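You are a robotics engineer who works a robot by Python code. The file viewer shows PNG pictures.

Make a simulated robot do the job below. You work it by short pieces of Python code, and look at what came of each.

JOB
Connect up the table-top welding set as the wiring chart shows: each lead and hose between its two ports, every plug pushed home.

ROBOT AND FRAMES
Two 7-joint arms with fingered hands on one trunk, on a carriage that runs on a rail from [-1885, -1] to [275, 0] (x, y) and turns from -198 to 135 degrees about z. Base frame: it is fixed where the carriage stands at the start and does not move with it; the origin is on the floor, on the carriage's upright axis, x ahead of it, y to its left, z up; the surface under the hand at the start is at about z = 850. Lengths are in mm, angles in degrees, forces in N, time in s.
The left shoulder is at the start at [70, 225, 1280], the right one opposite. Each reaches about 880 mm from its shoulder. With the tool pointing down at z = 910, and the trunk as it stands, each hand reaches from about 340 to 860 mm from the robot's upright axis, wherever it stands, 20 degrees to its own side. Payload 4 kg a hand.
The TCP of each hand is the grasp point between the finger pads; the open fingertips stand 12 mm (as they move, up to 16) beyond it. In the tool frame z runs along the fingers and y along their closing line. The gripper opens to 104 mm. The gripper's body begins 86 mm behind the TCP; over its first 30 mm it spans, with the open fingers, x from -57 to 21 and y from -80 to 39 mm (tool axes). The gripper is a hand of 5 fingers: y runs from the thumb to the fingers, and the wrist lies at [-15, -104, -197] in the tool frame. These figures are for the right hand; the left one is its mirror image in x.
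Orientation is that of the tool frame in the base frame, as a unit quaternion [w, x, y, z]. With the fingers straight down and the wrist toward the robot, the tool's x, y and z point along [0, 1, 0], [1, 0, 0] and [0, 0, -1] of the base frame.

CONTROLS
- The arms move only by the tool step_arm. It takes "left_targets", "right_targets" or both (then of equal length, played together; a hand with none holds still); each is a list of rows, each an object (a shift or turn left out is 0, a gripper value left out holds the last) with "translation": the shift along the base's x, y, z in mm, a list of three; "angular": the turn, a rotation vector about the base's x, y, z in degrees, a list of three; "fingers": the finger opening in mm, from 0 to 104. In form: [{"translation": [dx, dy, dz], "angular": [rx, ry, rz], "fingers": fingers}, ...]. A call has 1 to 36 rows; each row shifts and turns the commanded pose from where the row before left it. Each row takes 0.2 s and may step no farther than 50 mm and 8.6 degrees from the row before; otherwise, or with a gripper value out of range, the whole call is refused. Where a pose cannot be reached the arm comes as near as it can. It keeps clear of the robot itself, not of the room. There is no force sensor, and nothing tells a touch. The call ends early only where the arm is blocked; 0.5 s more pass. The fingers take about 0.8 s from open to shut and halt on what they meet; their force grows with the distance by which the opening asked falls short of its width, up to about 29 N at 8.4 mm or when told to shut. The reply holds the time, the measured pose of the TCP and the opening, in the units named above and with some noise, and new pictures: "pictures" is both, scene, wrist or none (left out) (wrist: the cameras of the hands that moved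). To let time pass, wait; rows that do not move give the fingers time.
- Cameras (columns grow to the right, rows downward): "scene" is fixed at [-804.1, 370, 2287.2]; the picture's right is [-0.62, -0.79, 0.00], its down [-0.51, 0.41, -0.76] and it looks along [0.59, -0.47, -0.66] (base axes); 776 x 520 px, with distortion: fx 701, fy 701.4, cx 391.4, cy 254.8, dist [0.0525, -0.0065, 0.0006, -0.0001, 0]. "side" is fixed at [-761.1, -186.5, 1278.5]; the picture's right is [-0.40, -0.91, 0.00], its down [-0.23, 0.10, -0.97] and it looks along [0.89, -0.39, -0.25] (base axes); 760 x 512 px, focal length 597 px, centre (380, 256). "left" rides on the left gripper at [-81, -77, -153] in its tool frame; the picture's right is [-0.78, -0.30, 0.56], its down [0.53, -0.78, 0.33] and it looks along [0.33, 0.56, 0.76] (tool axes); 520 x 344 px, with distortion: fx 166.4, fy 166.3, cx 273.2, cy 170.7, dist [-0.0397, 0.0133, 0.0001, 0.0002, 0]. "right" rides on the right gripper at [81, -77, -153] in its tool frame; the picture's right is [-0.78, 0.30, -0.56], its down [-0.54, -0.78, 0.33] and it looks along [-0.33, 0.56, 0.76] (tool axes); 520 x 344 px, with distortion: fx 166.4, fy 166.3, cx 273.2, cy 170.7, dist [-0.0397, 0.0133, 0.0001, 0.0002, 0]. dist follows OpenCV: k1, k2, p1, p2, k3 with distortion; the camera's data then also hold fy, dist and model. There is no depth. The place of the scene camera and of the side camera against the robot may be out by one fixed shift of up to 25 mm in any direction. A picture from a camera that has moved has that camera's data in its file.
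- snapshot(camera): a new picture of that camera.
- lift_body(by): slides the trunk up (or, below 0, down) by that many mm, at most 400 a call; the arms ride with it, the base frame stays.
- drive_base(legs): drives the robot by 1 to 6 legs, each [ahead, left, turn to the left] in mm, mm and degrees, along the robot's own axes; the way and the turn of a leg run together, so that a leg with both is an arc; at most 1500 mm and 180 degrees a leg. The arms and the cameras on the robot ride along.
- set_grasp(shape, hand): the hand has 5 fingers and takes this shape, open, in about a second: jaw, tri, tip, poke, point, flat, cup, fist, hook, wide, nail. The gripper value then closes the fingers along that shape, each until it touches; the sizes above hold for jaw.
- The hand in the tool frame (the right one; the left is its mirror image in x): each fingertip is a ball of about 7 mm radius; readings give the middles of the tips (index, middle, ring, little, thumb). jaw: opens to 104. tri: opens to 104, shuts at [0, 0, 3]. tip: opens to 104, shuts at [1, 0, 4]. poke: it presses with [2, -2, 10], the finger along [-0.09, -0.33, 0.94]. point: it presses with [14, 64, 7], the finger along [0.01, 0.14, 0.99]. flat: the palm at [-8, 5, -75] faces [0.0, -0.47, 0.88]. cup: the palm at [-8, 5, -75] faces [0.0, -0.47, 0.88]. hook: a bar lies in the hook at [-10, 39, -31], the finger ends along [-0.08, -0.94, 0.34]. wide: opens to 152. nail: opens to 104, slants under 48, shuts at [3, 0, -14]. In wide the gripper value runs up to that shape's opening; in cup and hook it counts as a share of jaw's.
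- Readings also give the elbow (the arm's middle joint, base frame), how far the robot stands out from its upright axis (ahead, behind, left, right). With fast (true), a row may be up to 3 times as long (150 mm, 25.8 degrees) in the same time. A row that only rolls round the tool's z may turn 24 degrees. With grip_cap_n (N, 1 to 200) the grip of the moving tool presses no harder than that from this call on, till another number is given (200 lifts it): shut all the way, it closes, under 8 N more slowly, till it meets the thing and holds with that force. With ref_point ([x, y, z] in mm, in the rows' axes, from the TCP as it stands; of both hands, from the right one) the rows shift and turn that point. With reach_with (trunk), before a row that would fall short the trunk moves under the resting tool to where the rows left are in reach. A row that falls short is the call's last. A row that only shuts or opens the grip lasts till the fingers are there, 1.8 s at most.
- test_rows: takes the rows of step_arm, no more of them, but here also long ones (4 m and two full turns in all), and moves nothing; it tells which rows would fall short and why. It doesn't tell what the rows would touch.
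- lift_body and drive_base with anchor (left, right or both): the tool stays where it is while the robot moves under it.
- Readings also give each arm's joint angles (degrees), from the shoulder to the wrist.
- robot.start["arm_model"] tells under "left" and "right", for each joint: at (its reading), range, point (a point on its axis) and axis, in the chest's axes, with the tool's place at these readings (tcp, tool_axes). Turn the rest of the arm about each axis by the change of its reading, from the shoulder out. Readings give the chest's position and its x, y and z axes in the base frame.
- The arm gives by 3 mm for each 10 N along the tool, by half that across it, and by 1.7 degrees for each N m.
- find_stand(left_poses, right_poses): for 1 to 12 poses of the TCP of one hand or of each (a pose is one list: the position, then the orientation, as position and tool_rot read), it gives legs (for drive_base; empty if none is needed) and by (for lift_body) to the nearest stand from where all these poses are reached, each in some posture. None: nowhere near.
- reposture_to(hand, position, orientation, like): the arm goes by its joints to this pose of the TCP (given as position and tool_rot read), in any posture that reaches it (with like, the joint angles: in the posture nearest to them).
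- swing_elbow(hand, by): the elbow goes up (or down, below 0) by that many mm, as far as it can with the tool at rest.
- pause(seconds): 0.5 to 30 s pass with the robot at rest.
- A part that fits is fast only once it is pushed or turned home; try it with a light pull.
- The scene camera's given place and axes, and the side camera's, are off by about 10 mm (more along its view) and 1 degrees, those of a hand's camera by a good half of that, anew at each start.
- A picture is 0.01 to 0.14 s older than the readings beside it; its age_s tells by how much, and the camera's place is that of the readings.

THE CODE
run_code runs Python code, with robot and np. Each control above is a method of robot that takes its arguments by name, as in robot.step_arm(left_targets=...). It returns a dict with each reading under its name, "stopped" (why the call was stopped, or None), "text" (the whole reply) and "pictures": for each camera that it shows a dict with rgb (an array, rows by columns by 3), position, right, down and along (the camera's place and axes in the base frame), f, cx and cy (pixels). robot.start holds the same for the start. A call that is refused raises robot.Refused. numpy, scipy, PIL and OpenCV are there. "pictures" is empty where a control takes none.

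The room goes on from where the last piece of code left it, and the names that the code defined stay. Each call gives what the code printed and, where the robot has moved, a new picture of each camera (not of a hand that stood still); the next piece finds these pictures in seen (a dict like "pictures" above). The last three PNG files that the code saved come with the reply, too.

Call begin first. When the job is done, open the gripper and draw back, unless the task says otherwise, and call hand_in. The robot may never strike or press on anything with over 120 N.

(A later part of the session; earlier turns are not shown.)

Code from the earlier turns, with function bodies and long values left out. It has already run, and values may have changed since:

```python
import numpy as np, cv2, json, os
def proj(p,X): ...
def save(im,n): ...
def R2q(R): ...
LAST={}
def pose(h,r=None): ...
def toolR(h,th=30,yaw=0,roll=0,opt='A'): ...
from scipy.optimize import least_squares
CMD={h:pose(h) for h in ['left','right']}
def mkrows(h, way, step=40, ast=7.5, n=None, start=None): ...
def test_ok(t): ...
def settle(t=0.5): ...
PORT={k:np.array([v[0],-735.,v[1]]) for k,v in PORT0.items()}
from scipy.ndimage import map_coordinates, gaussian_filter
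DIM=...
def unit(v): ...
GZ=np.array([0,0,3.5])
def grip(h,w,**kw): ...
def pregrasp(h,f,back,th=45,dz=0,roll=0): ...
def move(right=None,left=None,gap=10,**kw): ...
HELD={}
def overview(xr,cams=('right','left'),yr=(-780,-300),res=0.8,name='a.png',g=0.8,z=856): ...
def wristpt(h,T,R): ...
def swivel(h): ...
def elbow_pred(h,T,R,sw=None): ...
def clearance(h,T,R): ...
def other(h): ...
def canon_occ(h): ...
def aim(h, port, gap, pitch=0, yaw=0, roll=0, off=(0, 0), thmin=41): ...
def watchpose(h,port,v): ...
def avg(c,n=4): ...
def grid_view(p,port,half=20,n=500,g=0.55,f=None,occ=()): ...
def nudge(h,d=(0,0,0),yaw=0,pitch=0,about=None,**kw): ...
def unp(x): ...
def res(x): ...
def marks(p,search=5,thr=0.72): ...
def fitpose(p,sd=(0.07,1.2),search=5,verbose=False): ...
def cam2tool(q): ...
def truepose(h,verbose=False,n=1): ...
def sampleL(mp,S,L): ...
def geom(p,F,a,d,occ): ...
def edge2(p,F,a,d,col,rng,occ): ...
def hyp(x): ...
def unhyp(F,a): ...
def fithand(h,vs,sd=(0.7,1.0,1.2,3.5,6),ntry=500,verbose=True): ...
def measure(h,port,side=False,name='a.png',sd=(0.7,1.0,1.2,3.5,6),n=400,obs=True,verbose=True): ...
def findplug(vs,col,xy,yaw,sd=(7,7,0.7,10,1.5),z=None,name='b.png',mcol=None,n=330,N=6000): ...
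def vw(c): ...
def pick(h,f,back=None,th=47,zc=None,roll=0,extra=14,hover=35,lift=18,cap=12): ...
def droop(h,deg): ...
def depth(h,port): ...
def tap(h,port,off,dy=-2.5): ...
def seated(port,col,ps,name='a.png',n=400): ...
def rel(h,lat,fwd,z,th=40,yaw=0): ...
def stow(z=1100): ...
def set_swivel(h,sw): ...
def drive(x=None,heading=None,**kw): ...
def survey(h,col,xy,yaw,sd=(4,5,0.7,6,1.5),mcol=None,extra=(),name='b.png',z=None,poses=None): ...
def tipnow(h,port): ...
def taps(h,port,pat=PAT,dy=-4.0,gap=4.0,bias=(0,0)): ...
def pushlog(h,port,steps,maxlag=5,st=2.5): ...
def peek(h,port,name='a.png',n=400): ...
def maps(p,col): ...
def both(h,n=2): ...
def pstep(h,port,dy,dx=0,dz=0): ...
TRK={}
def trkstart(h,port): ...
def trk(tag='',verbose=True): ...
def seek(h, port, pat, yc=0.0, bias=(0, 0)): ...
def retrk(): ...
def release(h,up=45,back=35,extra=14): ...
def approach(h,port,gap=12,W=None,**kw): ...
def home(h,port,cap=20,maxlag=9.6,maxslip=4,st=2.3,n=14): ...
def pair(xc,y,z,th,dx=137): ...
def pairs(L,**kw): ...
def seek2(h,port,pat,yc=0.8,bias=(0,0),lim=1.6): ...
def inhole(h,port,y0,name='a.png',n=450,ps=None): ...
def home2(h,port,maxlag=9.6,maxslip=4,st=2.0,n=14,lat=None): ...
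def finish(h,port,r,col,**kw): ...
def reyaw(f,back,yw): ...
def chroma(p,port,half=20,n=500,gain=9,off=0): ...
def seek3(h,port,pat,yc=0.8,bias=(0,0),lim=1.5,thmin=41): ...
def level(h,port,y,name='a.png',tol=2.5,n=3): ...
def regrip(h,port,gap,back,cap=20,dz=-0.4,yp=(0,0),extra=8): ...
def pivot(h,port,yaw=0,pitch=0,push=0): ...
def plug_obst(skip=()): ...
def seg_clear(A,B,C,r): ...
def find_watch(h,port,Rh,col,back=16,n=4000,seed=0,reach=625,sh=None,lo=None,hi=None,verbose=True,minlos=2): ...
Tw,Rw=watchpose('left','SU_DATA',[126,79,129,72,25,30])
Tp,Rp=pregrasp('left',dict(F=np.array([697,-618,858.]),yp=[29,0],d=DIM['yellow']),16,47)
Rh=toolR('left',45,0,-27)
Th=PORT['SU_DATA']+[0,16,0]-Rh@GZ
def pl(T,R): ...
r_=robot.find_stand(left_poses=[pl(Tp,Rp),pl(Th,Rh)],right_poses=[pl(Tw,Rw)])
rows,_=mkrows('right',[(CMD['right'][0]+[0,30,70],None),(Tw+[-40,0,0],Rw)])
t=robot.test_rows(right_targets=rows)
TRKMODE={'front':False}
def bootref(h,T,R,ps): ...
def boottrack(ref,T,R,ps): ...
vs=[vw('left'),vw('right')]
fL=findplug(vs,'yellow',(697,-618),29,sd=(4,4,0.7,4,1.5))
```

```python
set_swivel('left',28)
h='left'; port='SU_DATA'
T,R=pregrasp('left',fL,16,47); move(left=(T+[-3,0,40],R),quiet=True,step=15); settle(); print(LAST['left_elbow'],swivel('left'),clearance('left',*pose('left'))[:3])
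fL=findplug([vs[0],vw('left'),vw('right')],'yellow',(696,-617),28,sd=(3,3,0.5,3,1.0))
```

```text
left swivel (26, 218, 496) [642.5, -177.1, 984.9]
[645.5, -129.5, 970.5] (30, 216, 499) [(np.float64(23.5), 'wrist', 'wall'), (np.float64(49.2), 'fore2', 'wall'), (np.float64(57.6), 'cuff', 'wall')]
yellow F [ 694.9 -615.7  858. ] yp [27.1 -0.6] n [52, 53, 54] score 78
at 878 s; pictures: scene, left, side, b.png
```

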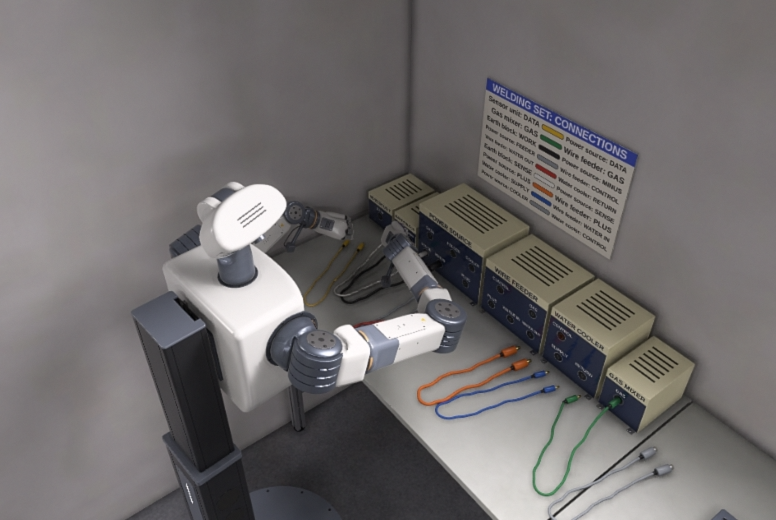

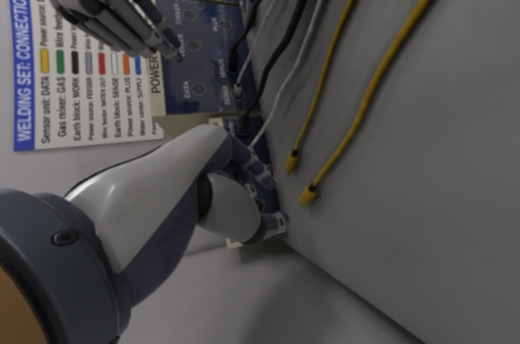

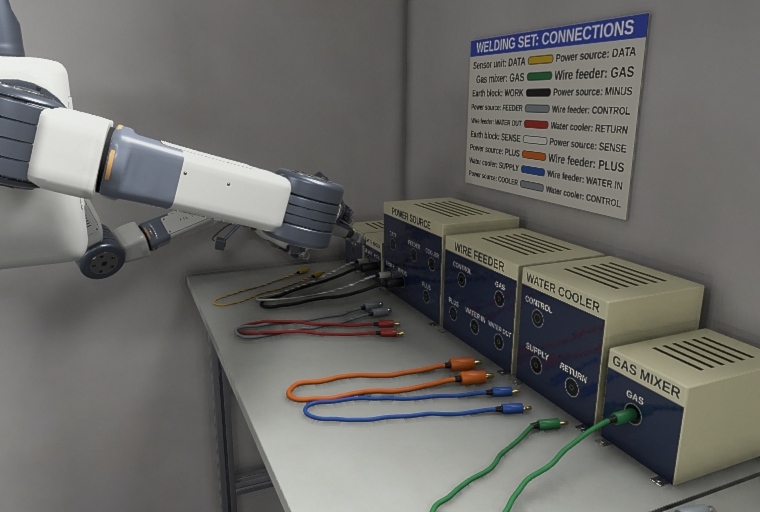

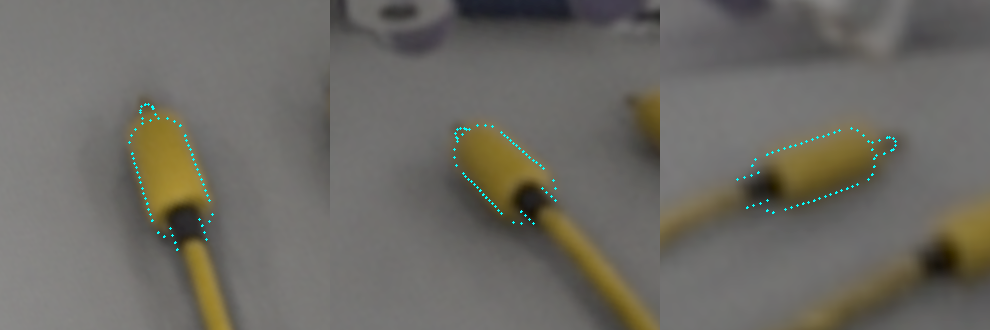

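```python
pick('left',fL,back=15.5,cap=12,lift=20,th=47,zc=858.0,extra=13)
T1,R1=aim(h,port,70,yaw=14,roll=-16,off=(-4,-2)); T2,R2=aim(h,port,30,yaw=3,roll=-26,off=(-1,0)); T3,R3=aim(h,port,11,roll=-28)
for T,R in ((T1,R1),(T2,R2),(T3,R3)):
    print(clearance(h,T,R)[:2]); move(left=(T,R),quiet=True,step=14,ast=4,margin=10); settle(); print(LAST['left_elbow'],swivel('left'),LAST['left_width'])
```

```text
left pick err [-0.6 -0.3  0.2] w 8.5 [-0.9, 11.1, 4.0] [-0.9, -10.6, 3.4]
[(np.float64(29.0), 'wrist', 'wall'), (np.float64(41.7), 'idxk', 'table')]
[657.8, -180.3, 995.0] (33, 193, 542) 8.5
[(np.float64(22.4), 'wrist', 'wall'), (np.float64(31.3), 'cam', 'wall')]
[654.5, -234.0, 1034.6] (33, 153, 585) 8.5
[(np.float64(19.6), 'wrist', 'wall'), (np.float64(23.2), 'cam', 'wall')]
[650.9, -258.3, 1052.0] (34, 134, 605) 8.5
at 889 s; pictures: scene, left, side
```

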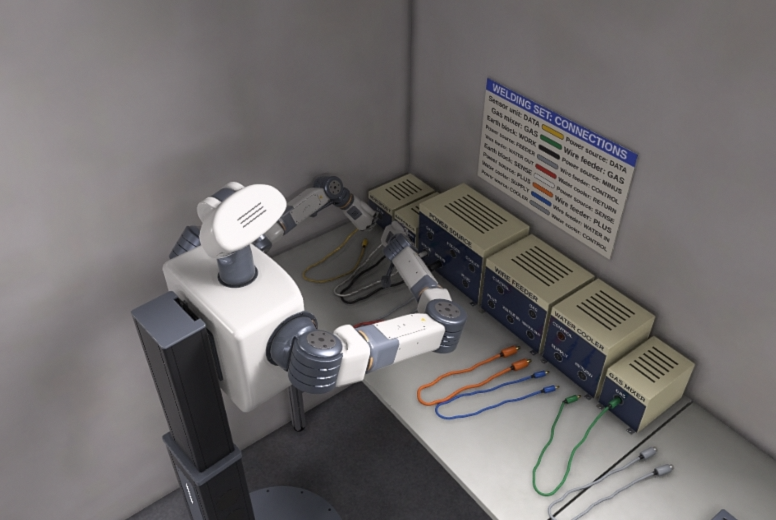

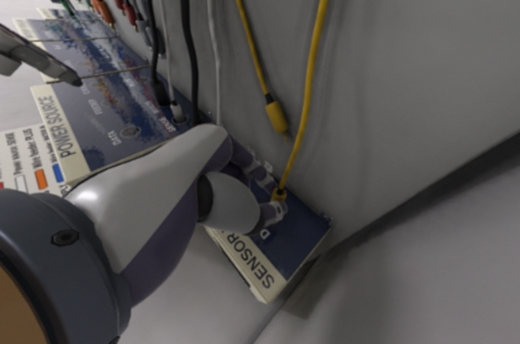

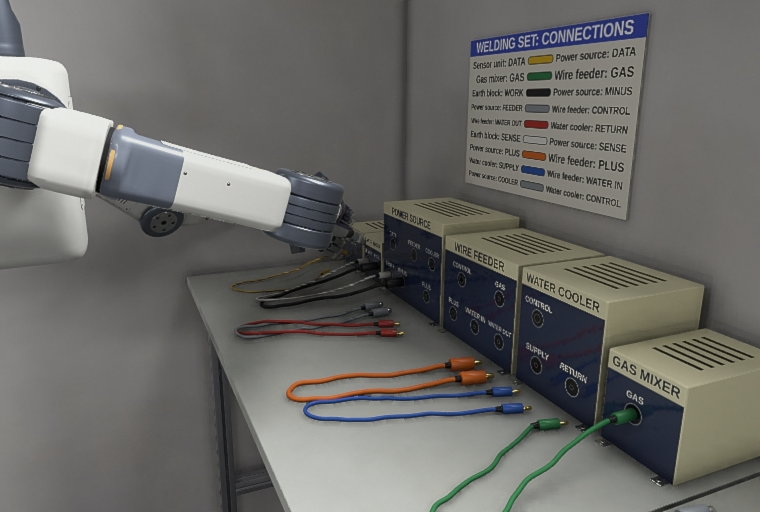

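```python
def try_watch(h,port,v,via=None):
    o=other(h); Tw,Rw=watchpose(h,port,v); rows,_=mkrows(o,(via or [])+[(Tw,Rw)]); t=robot.test_rows(**{o+'_targets':rows}); return test_ok(t),t['text'][:200]
C_=[]
for seed in range(4):
    v=find_watch(h,port,CMD[h][1],'yellow',seed=seed,n=4000,reach=630,lo=[60,15,30,45,-45,-10],hi=[220,130,140,68,-5,28])
    if v is not None: C_.append(v); print(try_watch(h,port,v))
```

```text
[170.0, 25.0, 118.0, 68.0, -13.0, 14.0] (np.float64(4.343562897388495), np.float64(0.3143921699738153), np.float64(0.48936843756843973), np.float64(0.5752996315431075), array([ 2.1,  2.1,  3.6, -1.4, -2.3]), array([-275.,  175.,   79.]), array([208., 118.]), np.float64(67.50983310247136))
(True, 'every row is in reach\nright fingertips at the last pose, as now bent (base frame): [[541.0, -726.0, 1014.0], [507.0, -688.0, 1036.0], [500.0, -689.0, 1053.0], [495.0, -688.0, 1065.0], [513.0, -732.0, ')
[170.0, 25.0, 117.0, 68.0, -12.0, 13.0] (np.float64(4.352099604354466), np.float64(0.31240910674557537), np.float64(0.4867289453100533), np.float64(0.569591112688304), array([ 2. ,  2.3,  3.6, -1.4, -2.2]), array([-276.,  174.,   80.]), array([211., 117.]), np.float64(66.21433534486944))
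(True, 'every row is in reach\nright fingertips at the last pose, as now bent (base frame): [[541.0, -726.0, 1013.0], [508.0, -688.0, 1035.0], [501.0, -689.0, 1053.0], [497.0, -687.0, 1065.0], [513.0, -732.0, ')
[168.0, 30.0, 115.0, 68.0, -15.0, 10.0] (np.float64(4.494515018578023), np.float64(0.2985744857933824), np.float64(0.4669922164363741), np.float64(0.5444501114633962), array([ 2. ,  2.2,  3.8, -1.5, -2. ]), array([-282.,  175.,   82.]), array([217., 123.]), np.float64(62.72435676811284))
(True, 'every row is in reach\nright fingertips at the last pose, as now bent (base frame): [[542.0, -720.0, 1010.0], [509.0, -683.0, 1034.0], [503.0, -684.0, 1052.0], [499.0, -682.0, 1064.0], [514.0, -727.0, ')
[140.0, 124.0, 126.0, 64.0, -45.0, 21.0] (np.float64(4.433464814263095), np.float64(0.31844972258680015), np.float64(0.4496122599602738), np.float64(0.5342857575859267), array([ 2. ,  2. ,  3.6, -1. , -2.4]), array([-309.,  195.,   89.]), array([194., 228.]), np.float64(44.64931931883456))
(True, 'every row is in reach\nright fingertips at the last pose, as now bent (base frame): [[568.0, -618.0, 1024.0], [519.0, -608.0, 1045.0], [512.0, -615.0, 1062.0], [507.0, -618.0, 1074.0], [548.0, -638.0, ')
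at 889 s; pictures: scene, side
```

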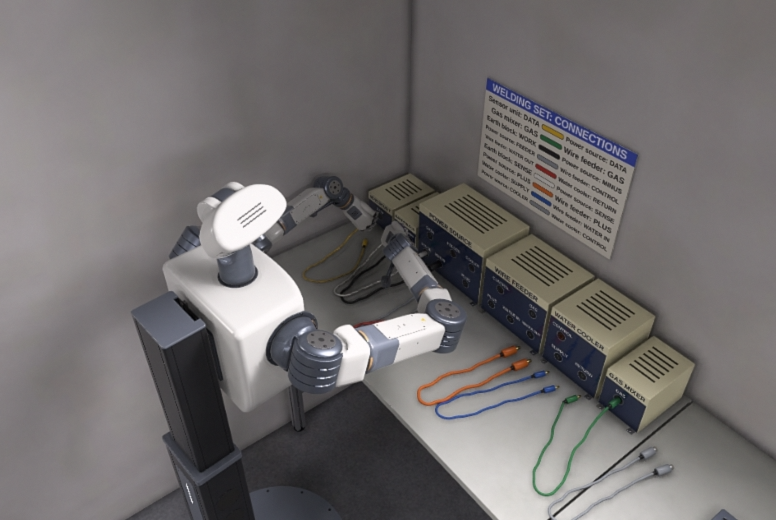

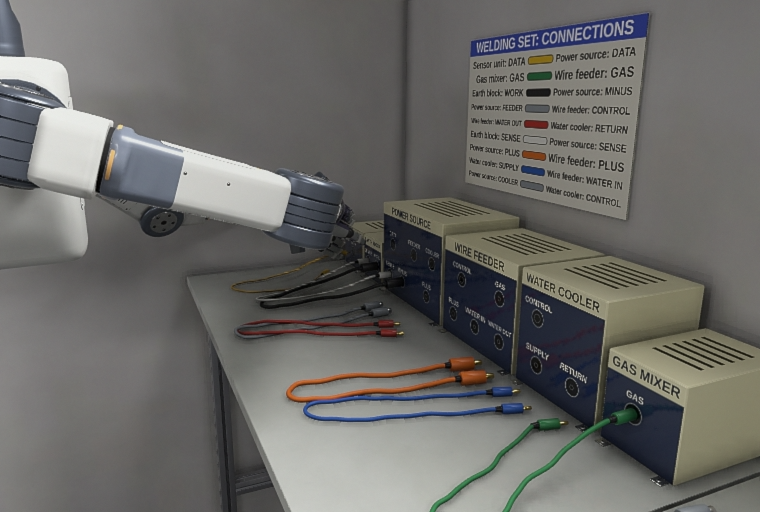

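```python
Tw,Rw=watchpose(h,port,[165,30,115,68,-13,14]); move(right=(Tw,Rw),quiet=True,step=20); settle()
f=measure(h,port,sd=(0.7,1.2,1.2,3.5,5))
p=fitpose(avg('right',8))[0]
save(np.hstack([chroma(p,port,gain=4),grid_view(p,port,35,500,g=0.55)[0]]),'b.png')
```

```text
left prior [-0.2 -2.4 15.5  0.  -2.8] fit [-0.6 -3.2 14.7 -2.1 -1.4] n [4, 26]
tip-port [ 0.8  9.9 -2. ] yaw,pitch [-2.4  0.7] theta 51.6 marks [18, 15] w 8.5
at 892 s; pictures: scene, right, side, a.png, b.png
```

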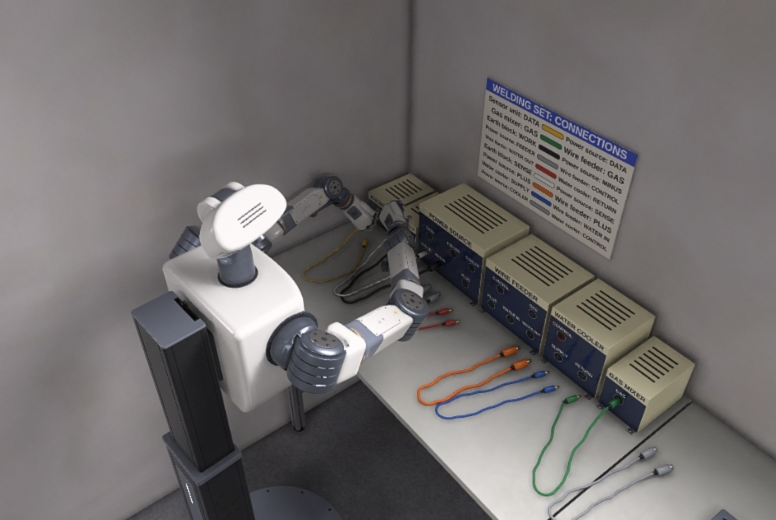

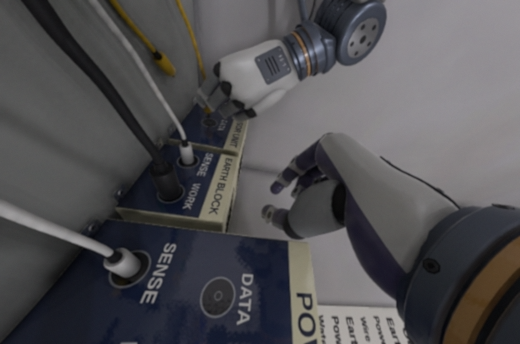

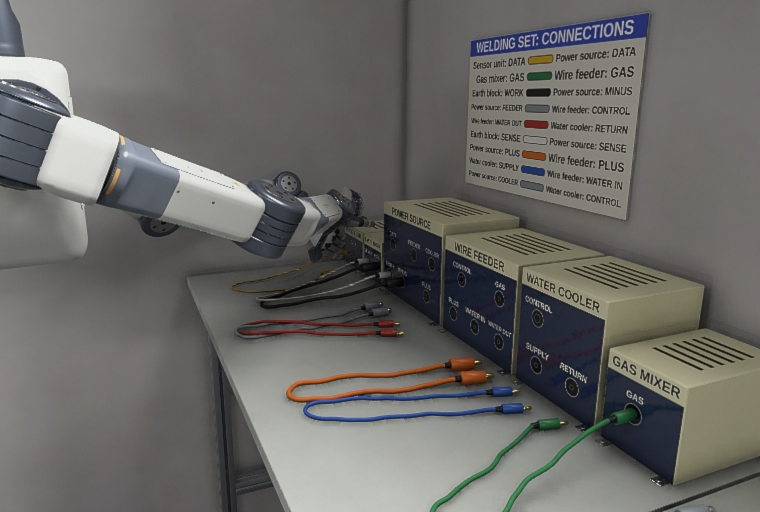

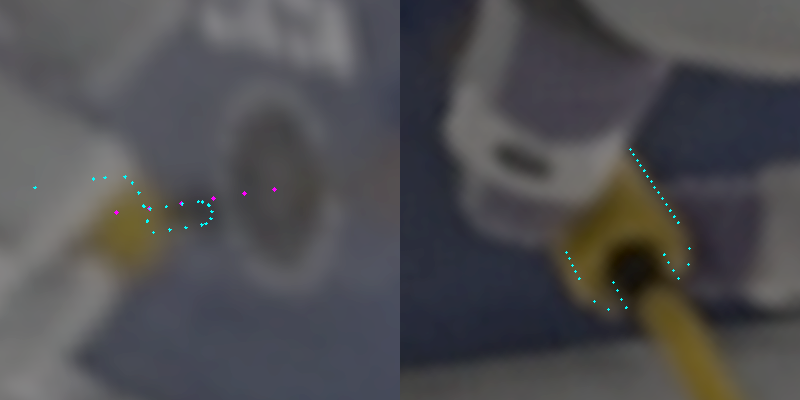

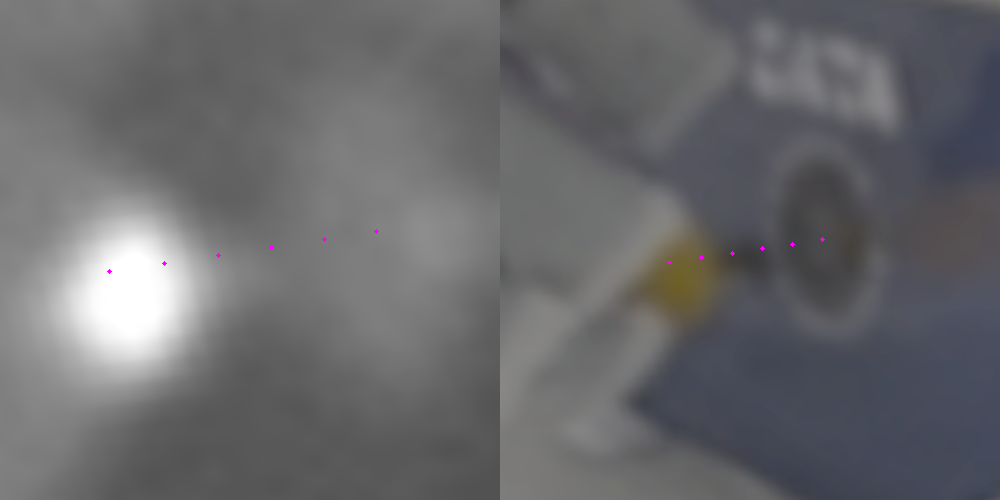

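```python
def pinz(p,port,y0,y1,x=0,plot=False):
    zs=np.arange(-9,9.01,0.25); ys=np.arange(y0,y1,0.5); X=PORT[port]+np.stack(np.broadcast_arrays(x,ys[:,None],zs[None]),-1).reshape(-1,3); u=proj(p,X)
    B=map_coordinates(p['rgb'][...,2].astype(float),[u[:,1],u[:,0]],order=3).reshape(len(ys),-1).mean(0)
    best=None
    for c in np.arange(-5,5,0.1):
        A=np.c_[np.ones_like(zs),zs,np.exp(-0.5*((zs-c)/2.1)**2)]; k,res_=np.linalg.lstsq(A,B,rcond=None)[:2]
        if k[2]<0 and (best is None or res_[0]<best[0]): best=(res_[0],c,k[2])
    return None if best is None else (round(best[1],1),round(best[2],1),round(np.sqrt(best[0]/len(zs)),1))
print(pinz(p,port,11,17))
TRKMODE['front']=True
nudge(h,(-0.5,-3.5,1.7),yaw=1,margin=-10)
f=measure(h,port,sd=(0.4,0.8,1.0,1.5,2)); p=fitpose(avg('right',8))[0]; print(pinz(p,port,10,15))
trkstart(h,port)
ok=seek2(h,port,[(0,0)],bias=(0,-0.3)); print(ok)
p=fitpose(avg('right',8))[0]
save(np.hstack([chroma(p,port,gain=4),grid_view(p,port,35,500,g=0.55)[0]]),'b.png')
```

```text
(np.float64(-1.1), np.float64(-21.3), np.float64(0.9))
left prior [-0.3 -3.2 14.7 -2.1 -1.4] fit [-0.5 -3.2 14.6 -2.7 -1.1] n [6, 27]
tip-port [-0.1  7.  -0.9] yaw,pitch [-2.2  0.3] theta 51.2 marks [16, 20] w 8.5
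(np.float64(-0.2), np.float64(-19.9), np.float64(2.6))
track from [-0.1  7.  -0.9] [317, 142]
(0, 0) IN at [ 0.2 -3.2 -0.4] ['0.1/0.3', '-0.5/0.9', '-1.6/1.0', '-2.0/1.8', '-4.5/0.5'] slip [ 0.4 -1.3 -0.7] [0.5, 0.36]
True
at 901 s; pictures: scene, left, side, a.png, b.png
```

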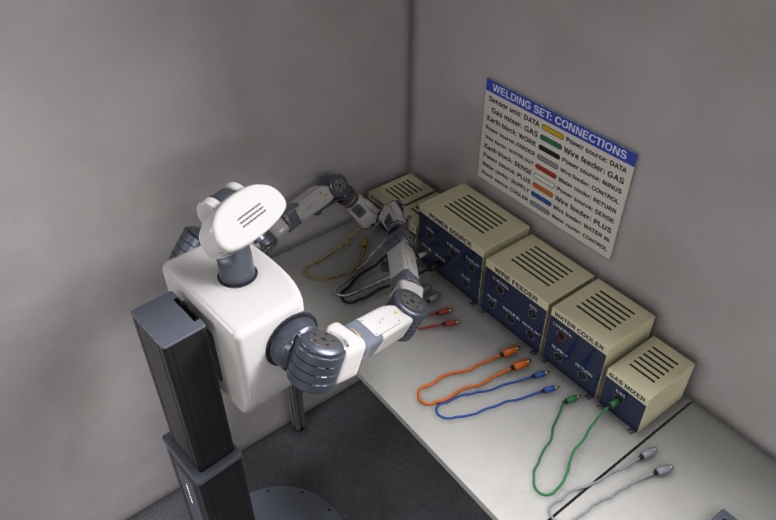

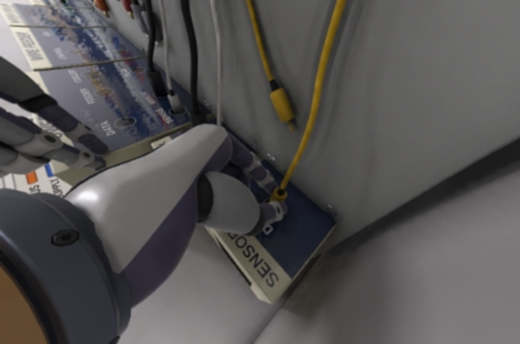

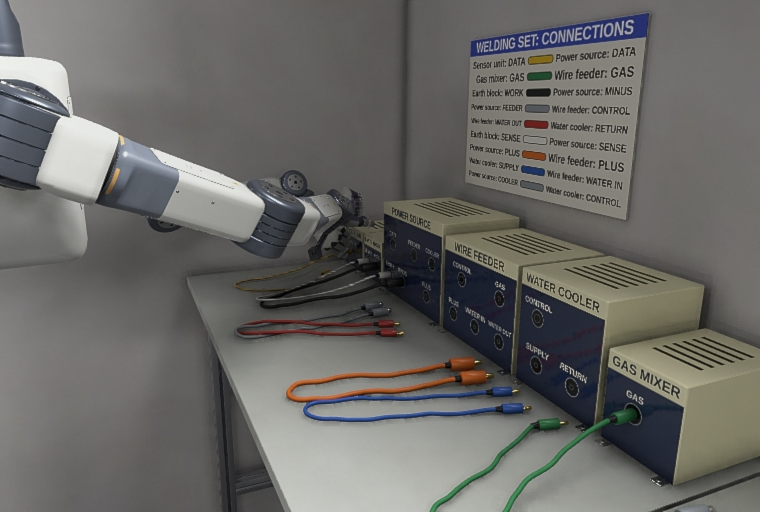

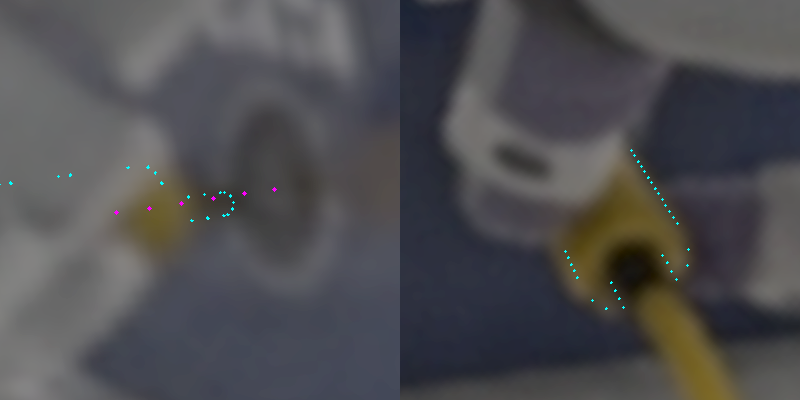

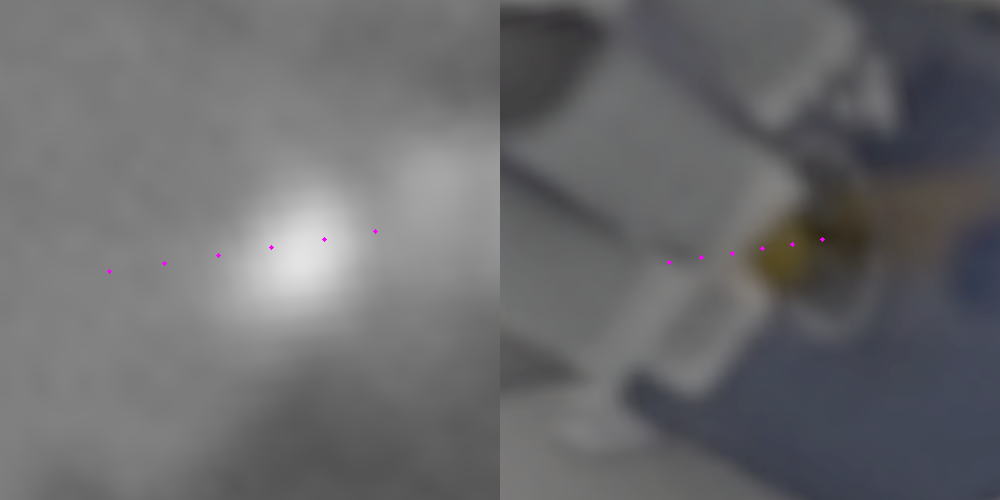

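```python
retrk(); IM=[]
for i in range(5):
    nudge(h,(0,-1.4,0.1),margin=-14); r=trk(str(i)); IM.append(grid_view(TRK['ps'][1],port,22,250)[0])
    if r['slip'][1]>2.2 or r['slip'][2]<-3 or r['lag'][1]>4: break
save(np.hstack(IM),'b.png')
x,pc=inhole(h,port,r['y']); print(clearance(h,*pose(h))[:3])
```

```text
0 hand [-1.  -4.3  0. ] plug y -4.8 lag [-1.   2.   0.3] slip [-0.   0.9  0.2] [0.13, 0.1] w 8.7
1 hand [-0.6 -5.2 -0.3] plug y -5.5 lag [-0.6  2.5 -0.1] slip [ 0.1  1.  -0.1] [0.13, 0.18] w 8.7
2 hand [-0.  -5.5  0.1] plug y -6.5 lag [-0.   3.6  0.2] slip [-0.2  0.4 -0.3] [0.18, 0.2] w 8.7
3 hand [-0.8 -6.6  0.7] plug y -6.7 lag [-0.7  3.9  0.8] slip [-0.   1.3 -0.1] [0.23, 0.26] w 8.7
4 hand [ 0.1 -6.7  0.6] plug y -7.1 lag [0.1 5.2 0.6] slip [-0.1  0.9 -0.2] [0.17, 0.39] w 8.7
gap 6.4 yaw -3.1 pitch 0.9 pinch rel port [ 1.5 21.6  1.1] pinch back 15.2 pinch-axis [0.3 0.  1.4]
[(np.float64(16.6), 'lilk', 'box'), (np.float64(20.5), 'ringk', 'box'), (np.float64(22.3), 'wrist', 'wall')]
at 906 s; pictures: scene, left, side, b.png, a.png
```

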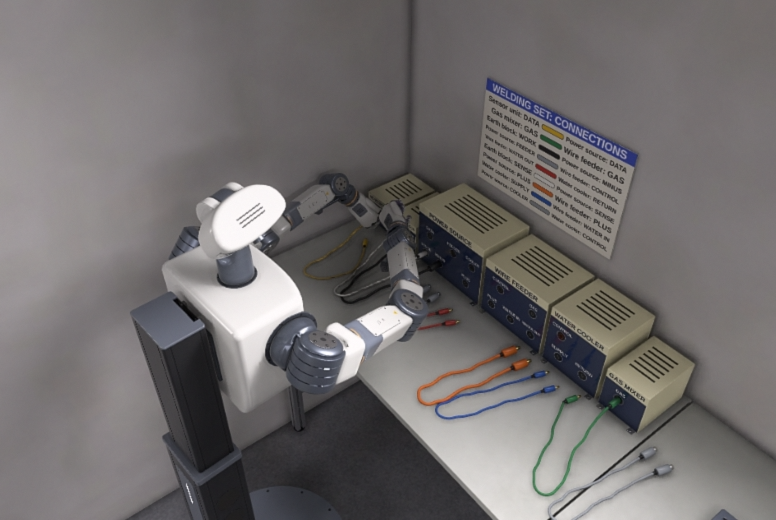

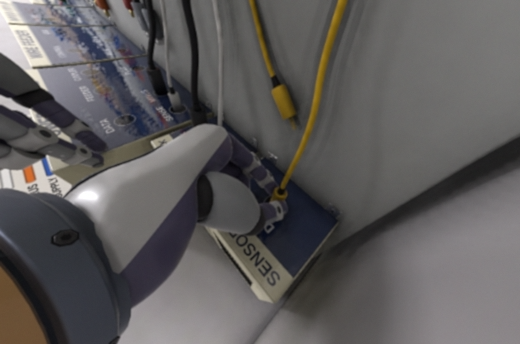

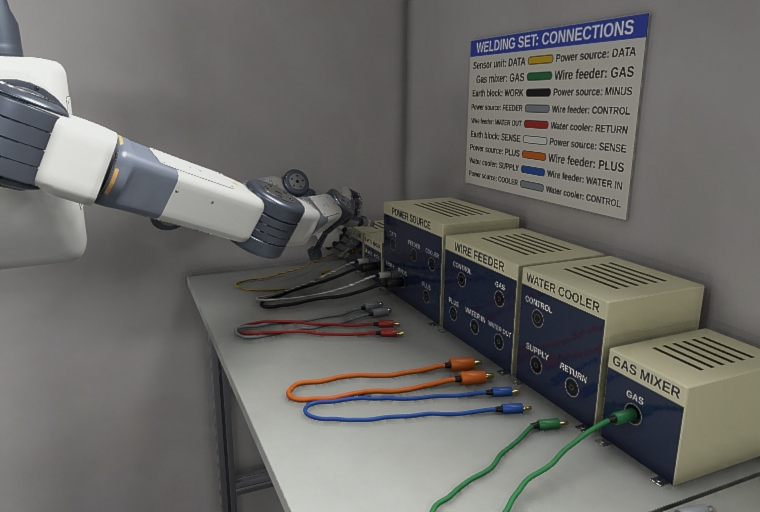

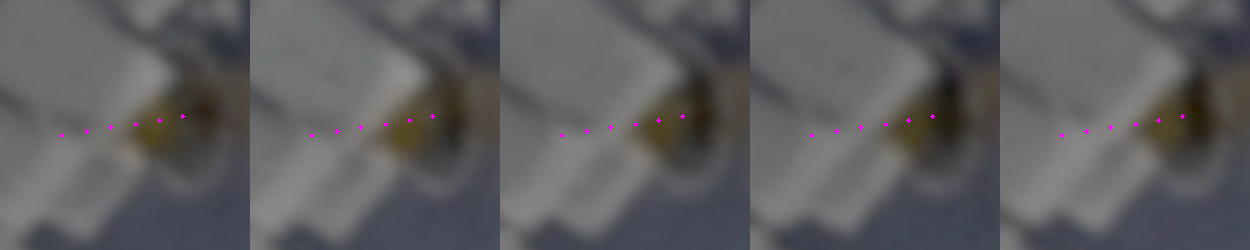

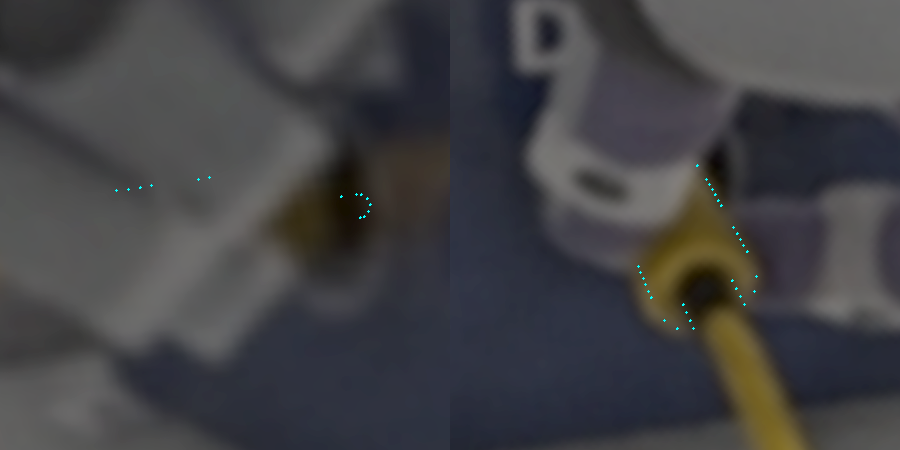

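```python
retrk(); grip(h,0,grip_cap_n=20); settle()
r=home2(h,port,maxlag=8.5,maxslip=3.5,st=1.8,lat=(-0.7,0.3))
```

```text
0 hand [-0.8 -7.9  0.1] plug y -7.8 lag [-0.4  5.8  0.3] slip [-0.   0.6  0.2] [0.12, 0.19] w 8.9
1 hand [ -0.6 -10.4  -0.1] plug y -10.9 lag [-0.2  5.1 -0.1] slip [-0.2  0.   0.2] [0.12, 0.21] w 8.9
2 hand [ -0.4 -11.3   0.3] plug y -12.1 lag [-0.   6.   0.1] slip [-0.5 -0.2  0.5] [0.24, 0.15] w 9.0
3 hand [ -0.6 -11.7   0.7] plug y -12.7 lag [-0.   7.3  0.5] slip [-0.7 -0.4  0.2] [0.25, 0.14] w 8.9
4 hand [ -0.9 -12.1   0.7] plug y -13.0 lag [-0.2  8.8  0.8] slip [-0.8 -0.4  0.1] [0.22, 0.22] w 8.9
theta 50.6 [(np.float64(10.3), 'lilk', 'box'), (np.float64(14.3), 'ringk', 'box')]
at 912 s; pictures: scene, left, side, b.png
```

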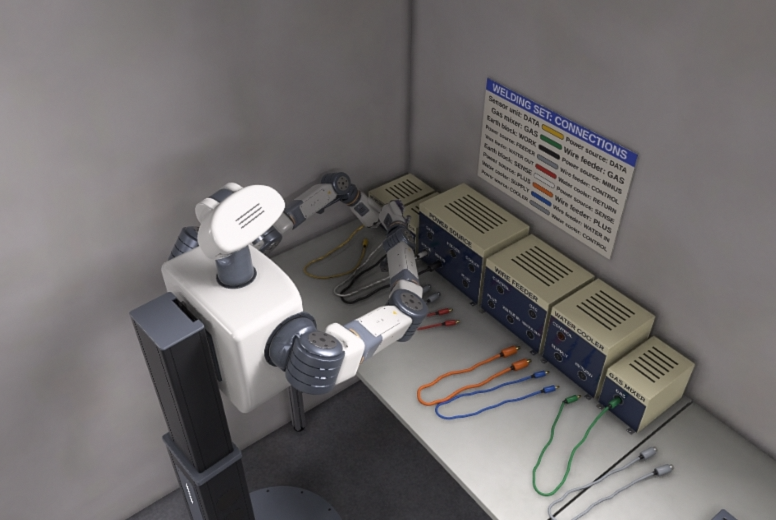

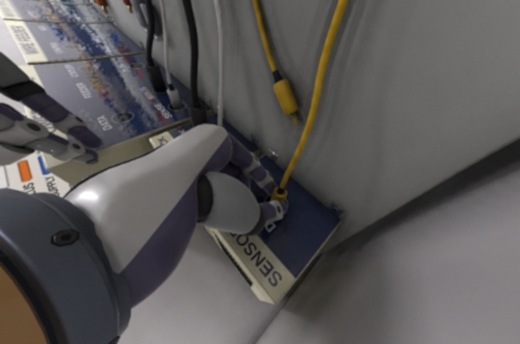

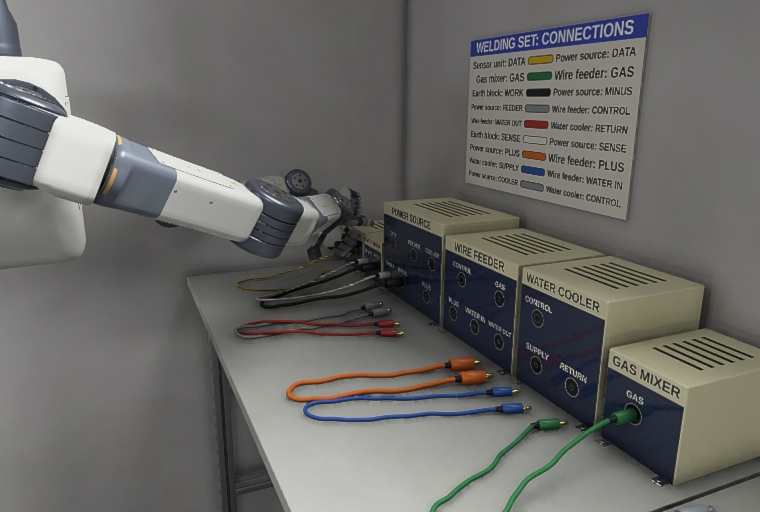

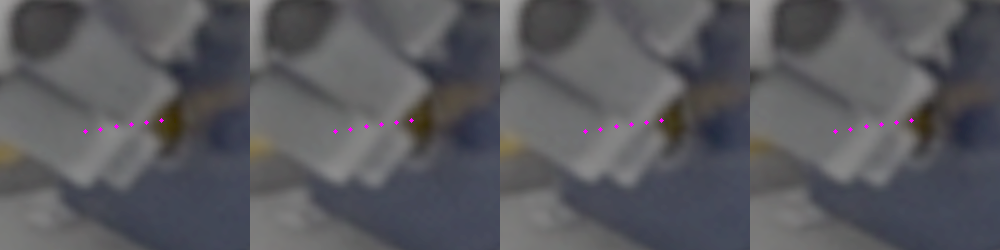

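```python
def release(h,up=45,back=35,extra=14,dx=0):
    d=HELD[h]['d']; grip(h,2*d[0]+extra); settle(); T,R=CMD[h]
    move(**{h:[(T-R[:,2]*18,R),(T+[dx,back,up],R)]},step=12,quiet=True,margin=-10); settle(); HELD.pop(h)
finish(h,port,r,'yellow',dx=-20); TRKMODE['front']=False
```

```text
SU_DATA yellow gap 2.2 yaw,pitch [ 0.8 -2.8]
at 917 s; pictures: scene, left, side, a.png
```

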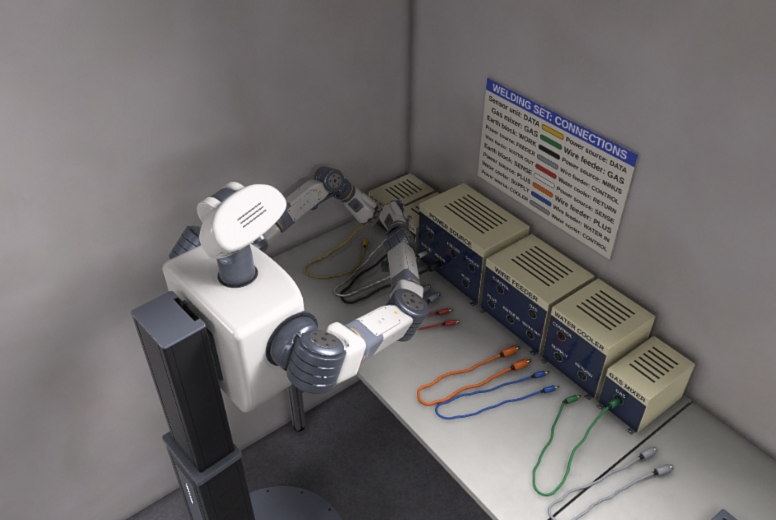

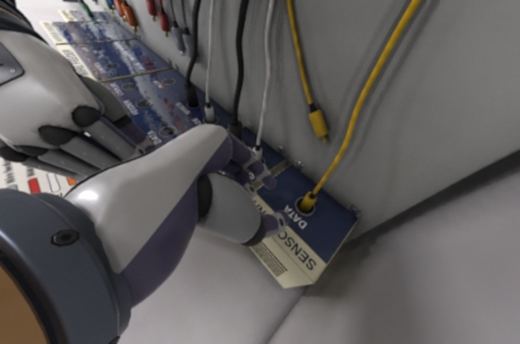

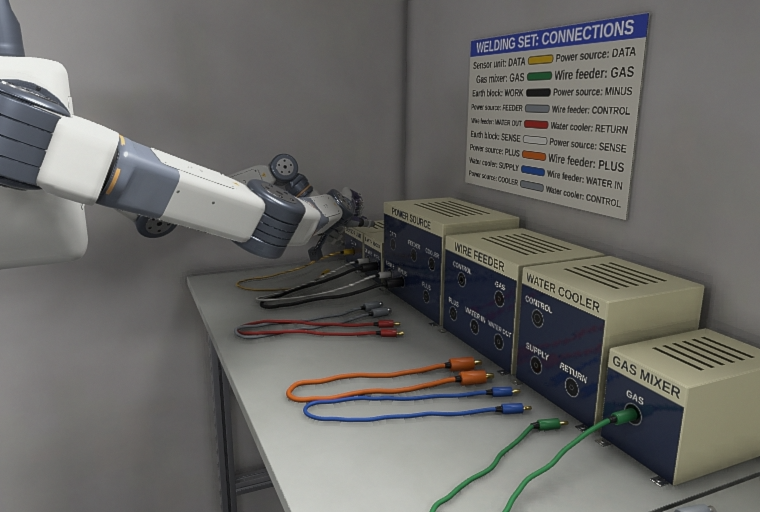

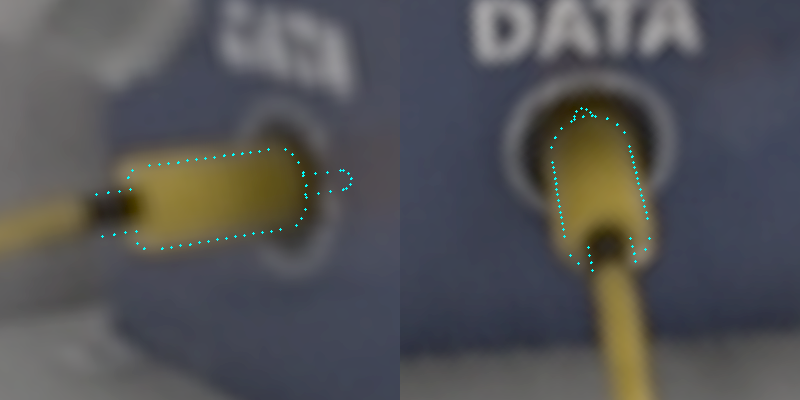

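```python
move(right=[(CMD['right'][0]+[-30,40,0],None),(np.array([380,-665,1000.]),toolR('right',55,10))],quiet=True,step=25)
move(left=[(np.array([655,-665,955.]),toolR('left',45,12,-12)),(np.array([635,-635,935.]),toolR('left',43,26))],quiet=True,step=15,margin=10); settle(); print(LAST['left_elbow'],swivel('left'))
overview((560,760),cams=('left',),yr=(-770,-520),res=0.5)
```

```text
[636.6, -181.1, 980.4] (26, 216, 501)
at 921 s; pictures: scene, right, left, side, a.png
```

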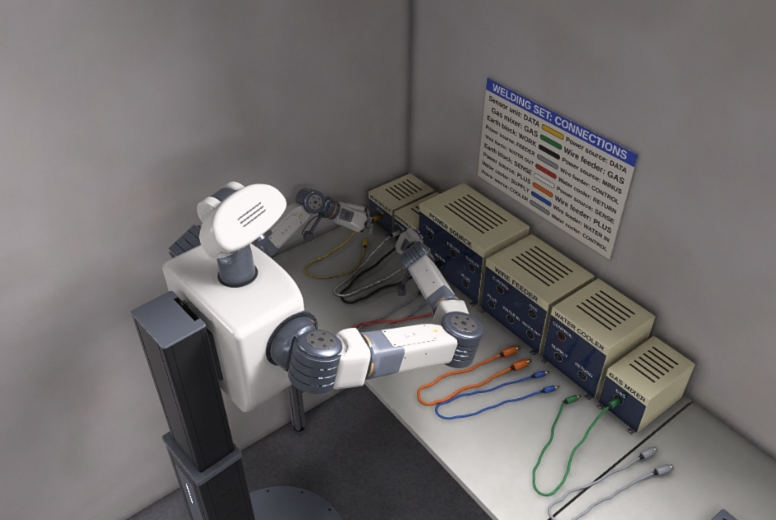

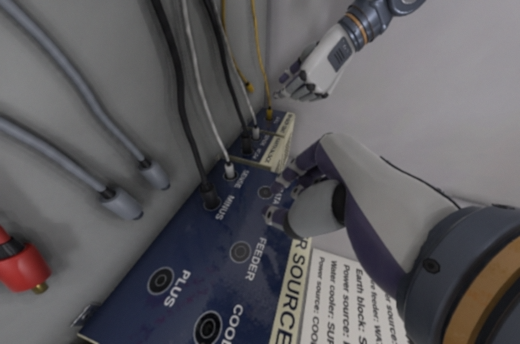

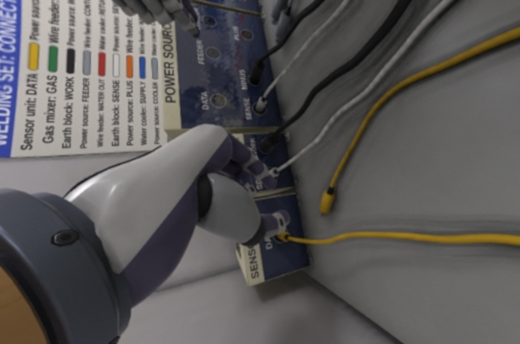

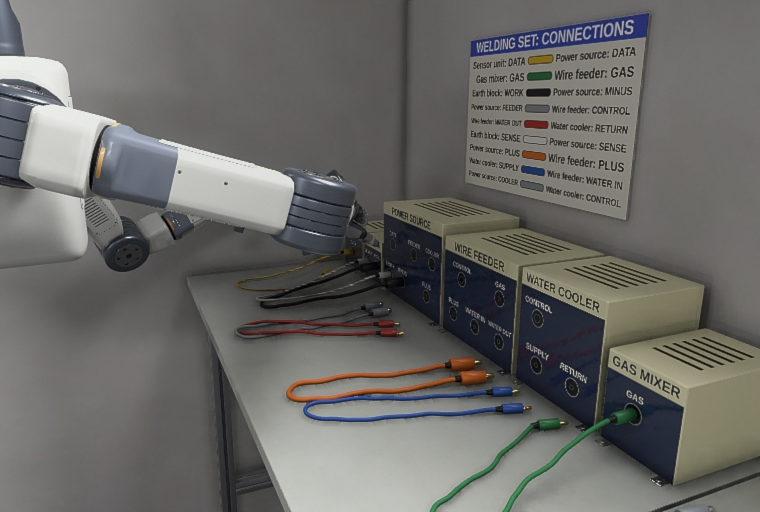

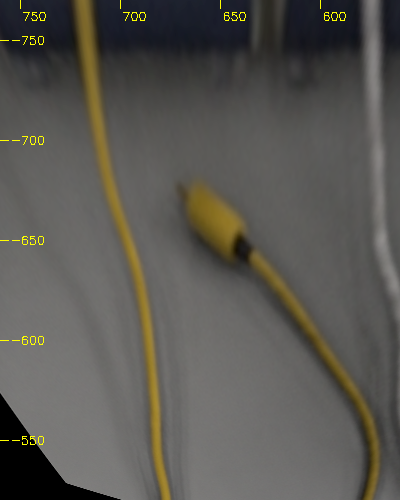

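```python
v1=vw('left'); fR=findplug([v1,vw('right')],'yellow',(663,-668),44,sd=(3,3,0.5,4,1.0))
T,R=pregrasp('left',reyaw(fR,16,38),16,47); move(left=(T+[0,0,42],R),quiet=True,step=15); settle()
fR=findplug([v1,vw('left'),vw('right')],'yellow',fR['F'][:2],fR['yp'][0],sd=(2,2,0.5,3,1.0)); print(clearance('left',T,R)[:3],LAST['left_elbow'])
```

```text
yellow F [ 660.1 -663.9  858.2] yp [45.9 -0.4] n [59, 47] score 52
yellow F [ 659.8 -664.3  857.9] yp [44.9 -1. ] n [56, 53, 46] score 76
[(np.float64(22.8), 'idxk', 'table'), (np.float64(28.2), 'cam', 'table'), (np.float64(29.9), 'midk', 'table')] [603.7, -174.9, 962.6]
at 923 s; pictures: scene, left, side, b.png
```

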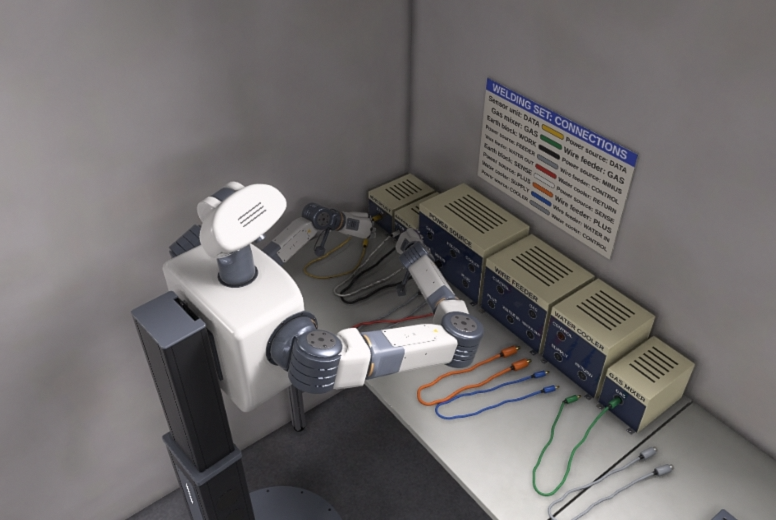

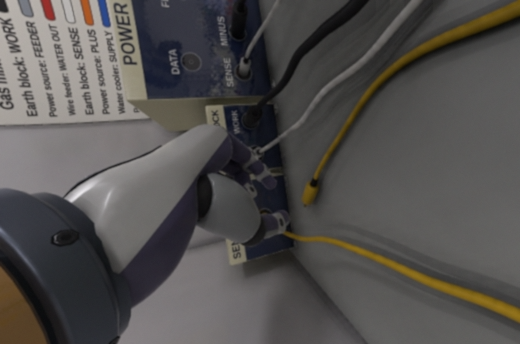

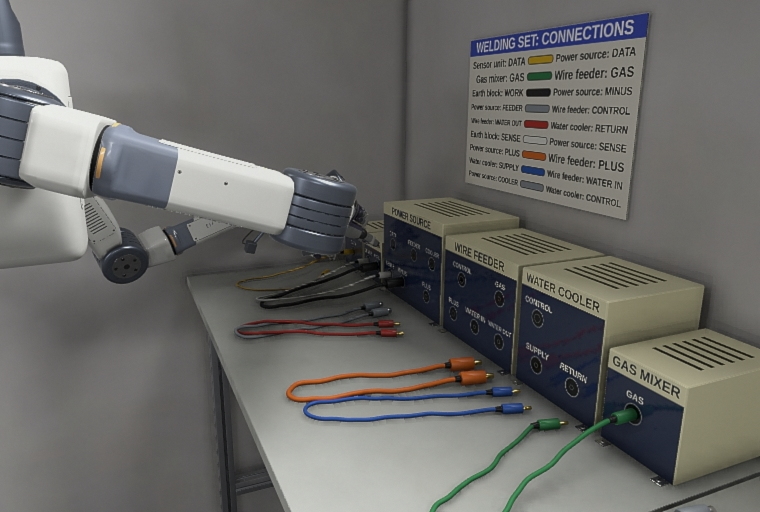

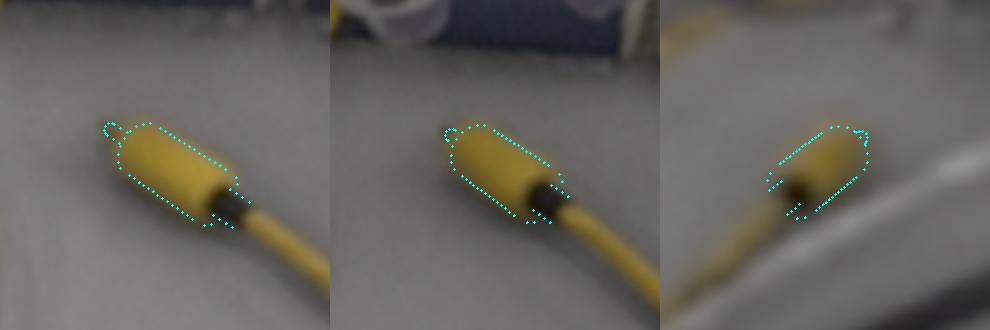

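```python
h='left'; port='PS_DATA'
v=find_watch(h,port,toolR('left',46),'yellow',seed=0,n=4000,reach=610,lo=[60,15,20,45,-35,-10],hi=[220,130,140,66,10,25]); print(try_watch(h,port,v))
Tw,Rw=watchpose(h,port,v); move(right=(Tw+[-20,15,0],Rw),quiet=True,step=25)
pick('left',reyaw(fR,16,41),back=15.5,cap=12,lift=20,th=49,zc=858.0,extra=12)
T3,R3=aim(h,port,10)
move(left=[(np.array([625,-650,935.]),toolR(h,49,28)),(np.array([540,-665,968.]),toolR(h,49,8)),(T3+[0,15,0],R3),(T3,R3)],quiet=True,step=18,ast=5); move(right=(Tw,Rw),quiet=True,step=20); settle()
print(LAST['left_elbow'],LAST['left_width'])
f=measure(h,port,sd=(0.7,1.5,1.2,4,7))
p=fitpose(avg('right',8))[0]; print(pinz(p,port,12,17))
save(np.hstack([chroma(p,port,gain=4),grid_view(p,port,35,500,g=0.55)[0]]),'b.png')
```

```text
[81.0, 57.0, 126.0, 66.0, -32.0, 25.0] (np.float64(2.523284811438883), np.float64(0.43597053751868786), np.float64(0.5406149920315297), np.float64(0.710595480554447), array([ 8.4,  3.6, 13.2,  2.1,  2.9]), array([-226.,  166.,   80.]), array([179., 200.]), np.float64(17.230498922299766))
(True, 'every row is in reach\nright fingertips at the last pose, as now bent (base frame): [[378.0, -689.0, 1099.0], [331.0, -668.0, 1118.0], [321.0, -673.0, 1133.0], [315.0, -675.0, 1145.0], [355.0, -703.0, ')
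left pick err [-0.2 -1.4  0.1] w 9.6 [-0.7, 12.2, 4.4] [0.3, -10.8, 3.4]
[576.5, -270.5, 1012.8] 10.0
left prior [-0.4 -2.7 14.5  0.  -4.1] fit [ 0.1 -3.3 14.7  4.1 -0.4] n [19, 25]
tip-port [ 3.5  7.8 -0.9] yaw,pitch [4.4 3.5] theta 48.8 marks [19, 18] w 10.0
(np.float64(-0.3), np.float64(-25.7), np.float64(1.4))
at 937 s; pictures: scene, right, left, side, a.png, b.png
```

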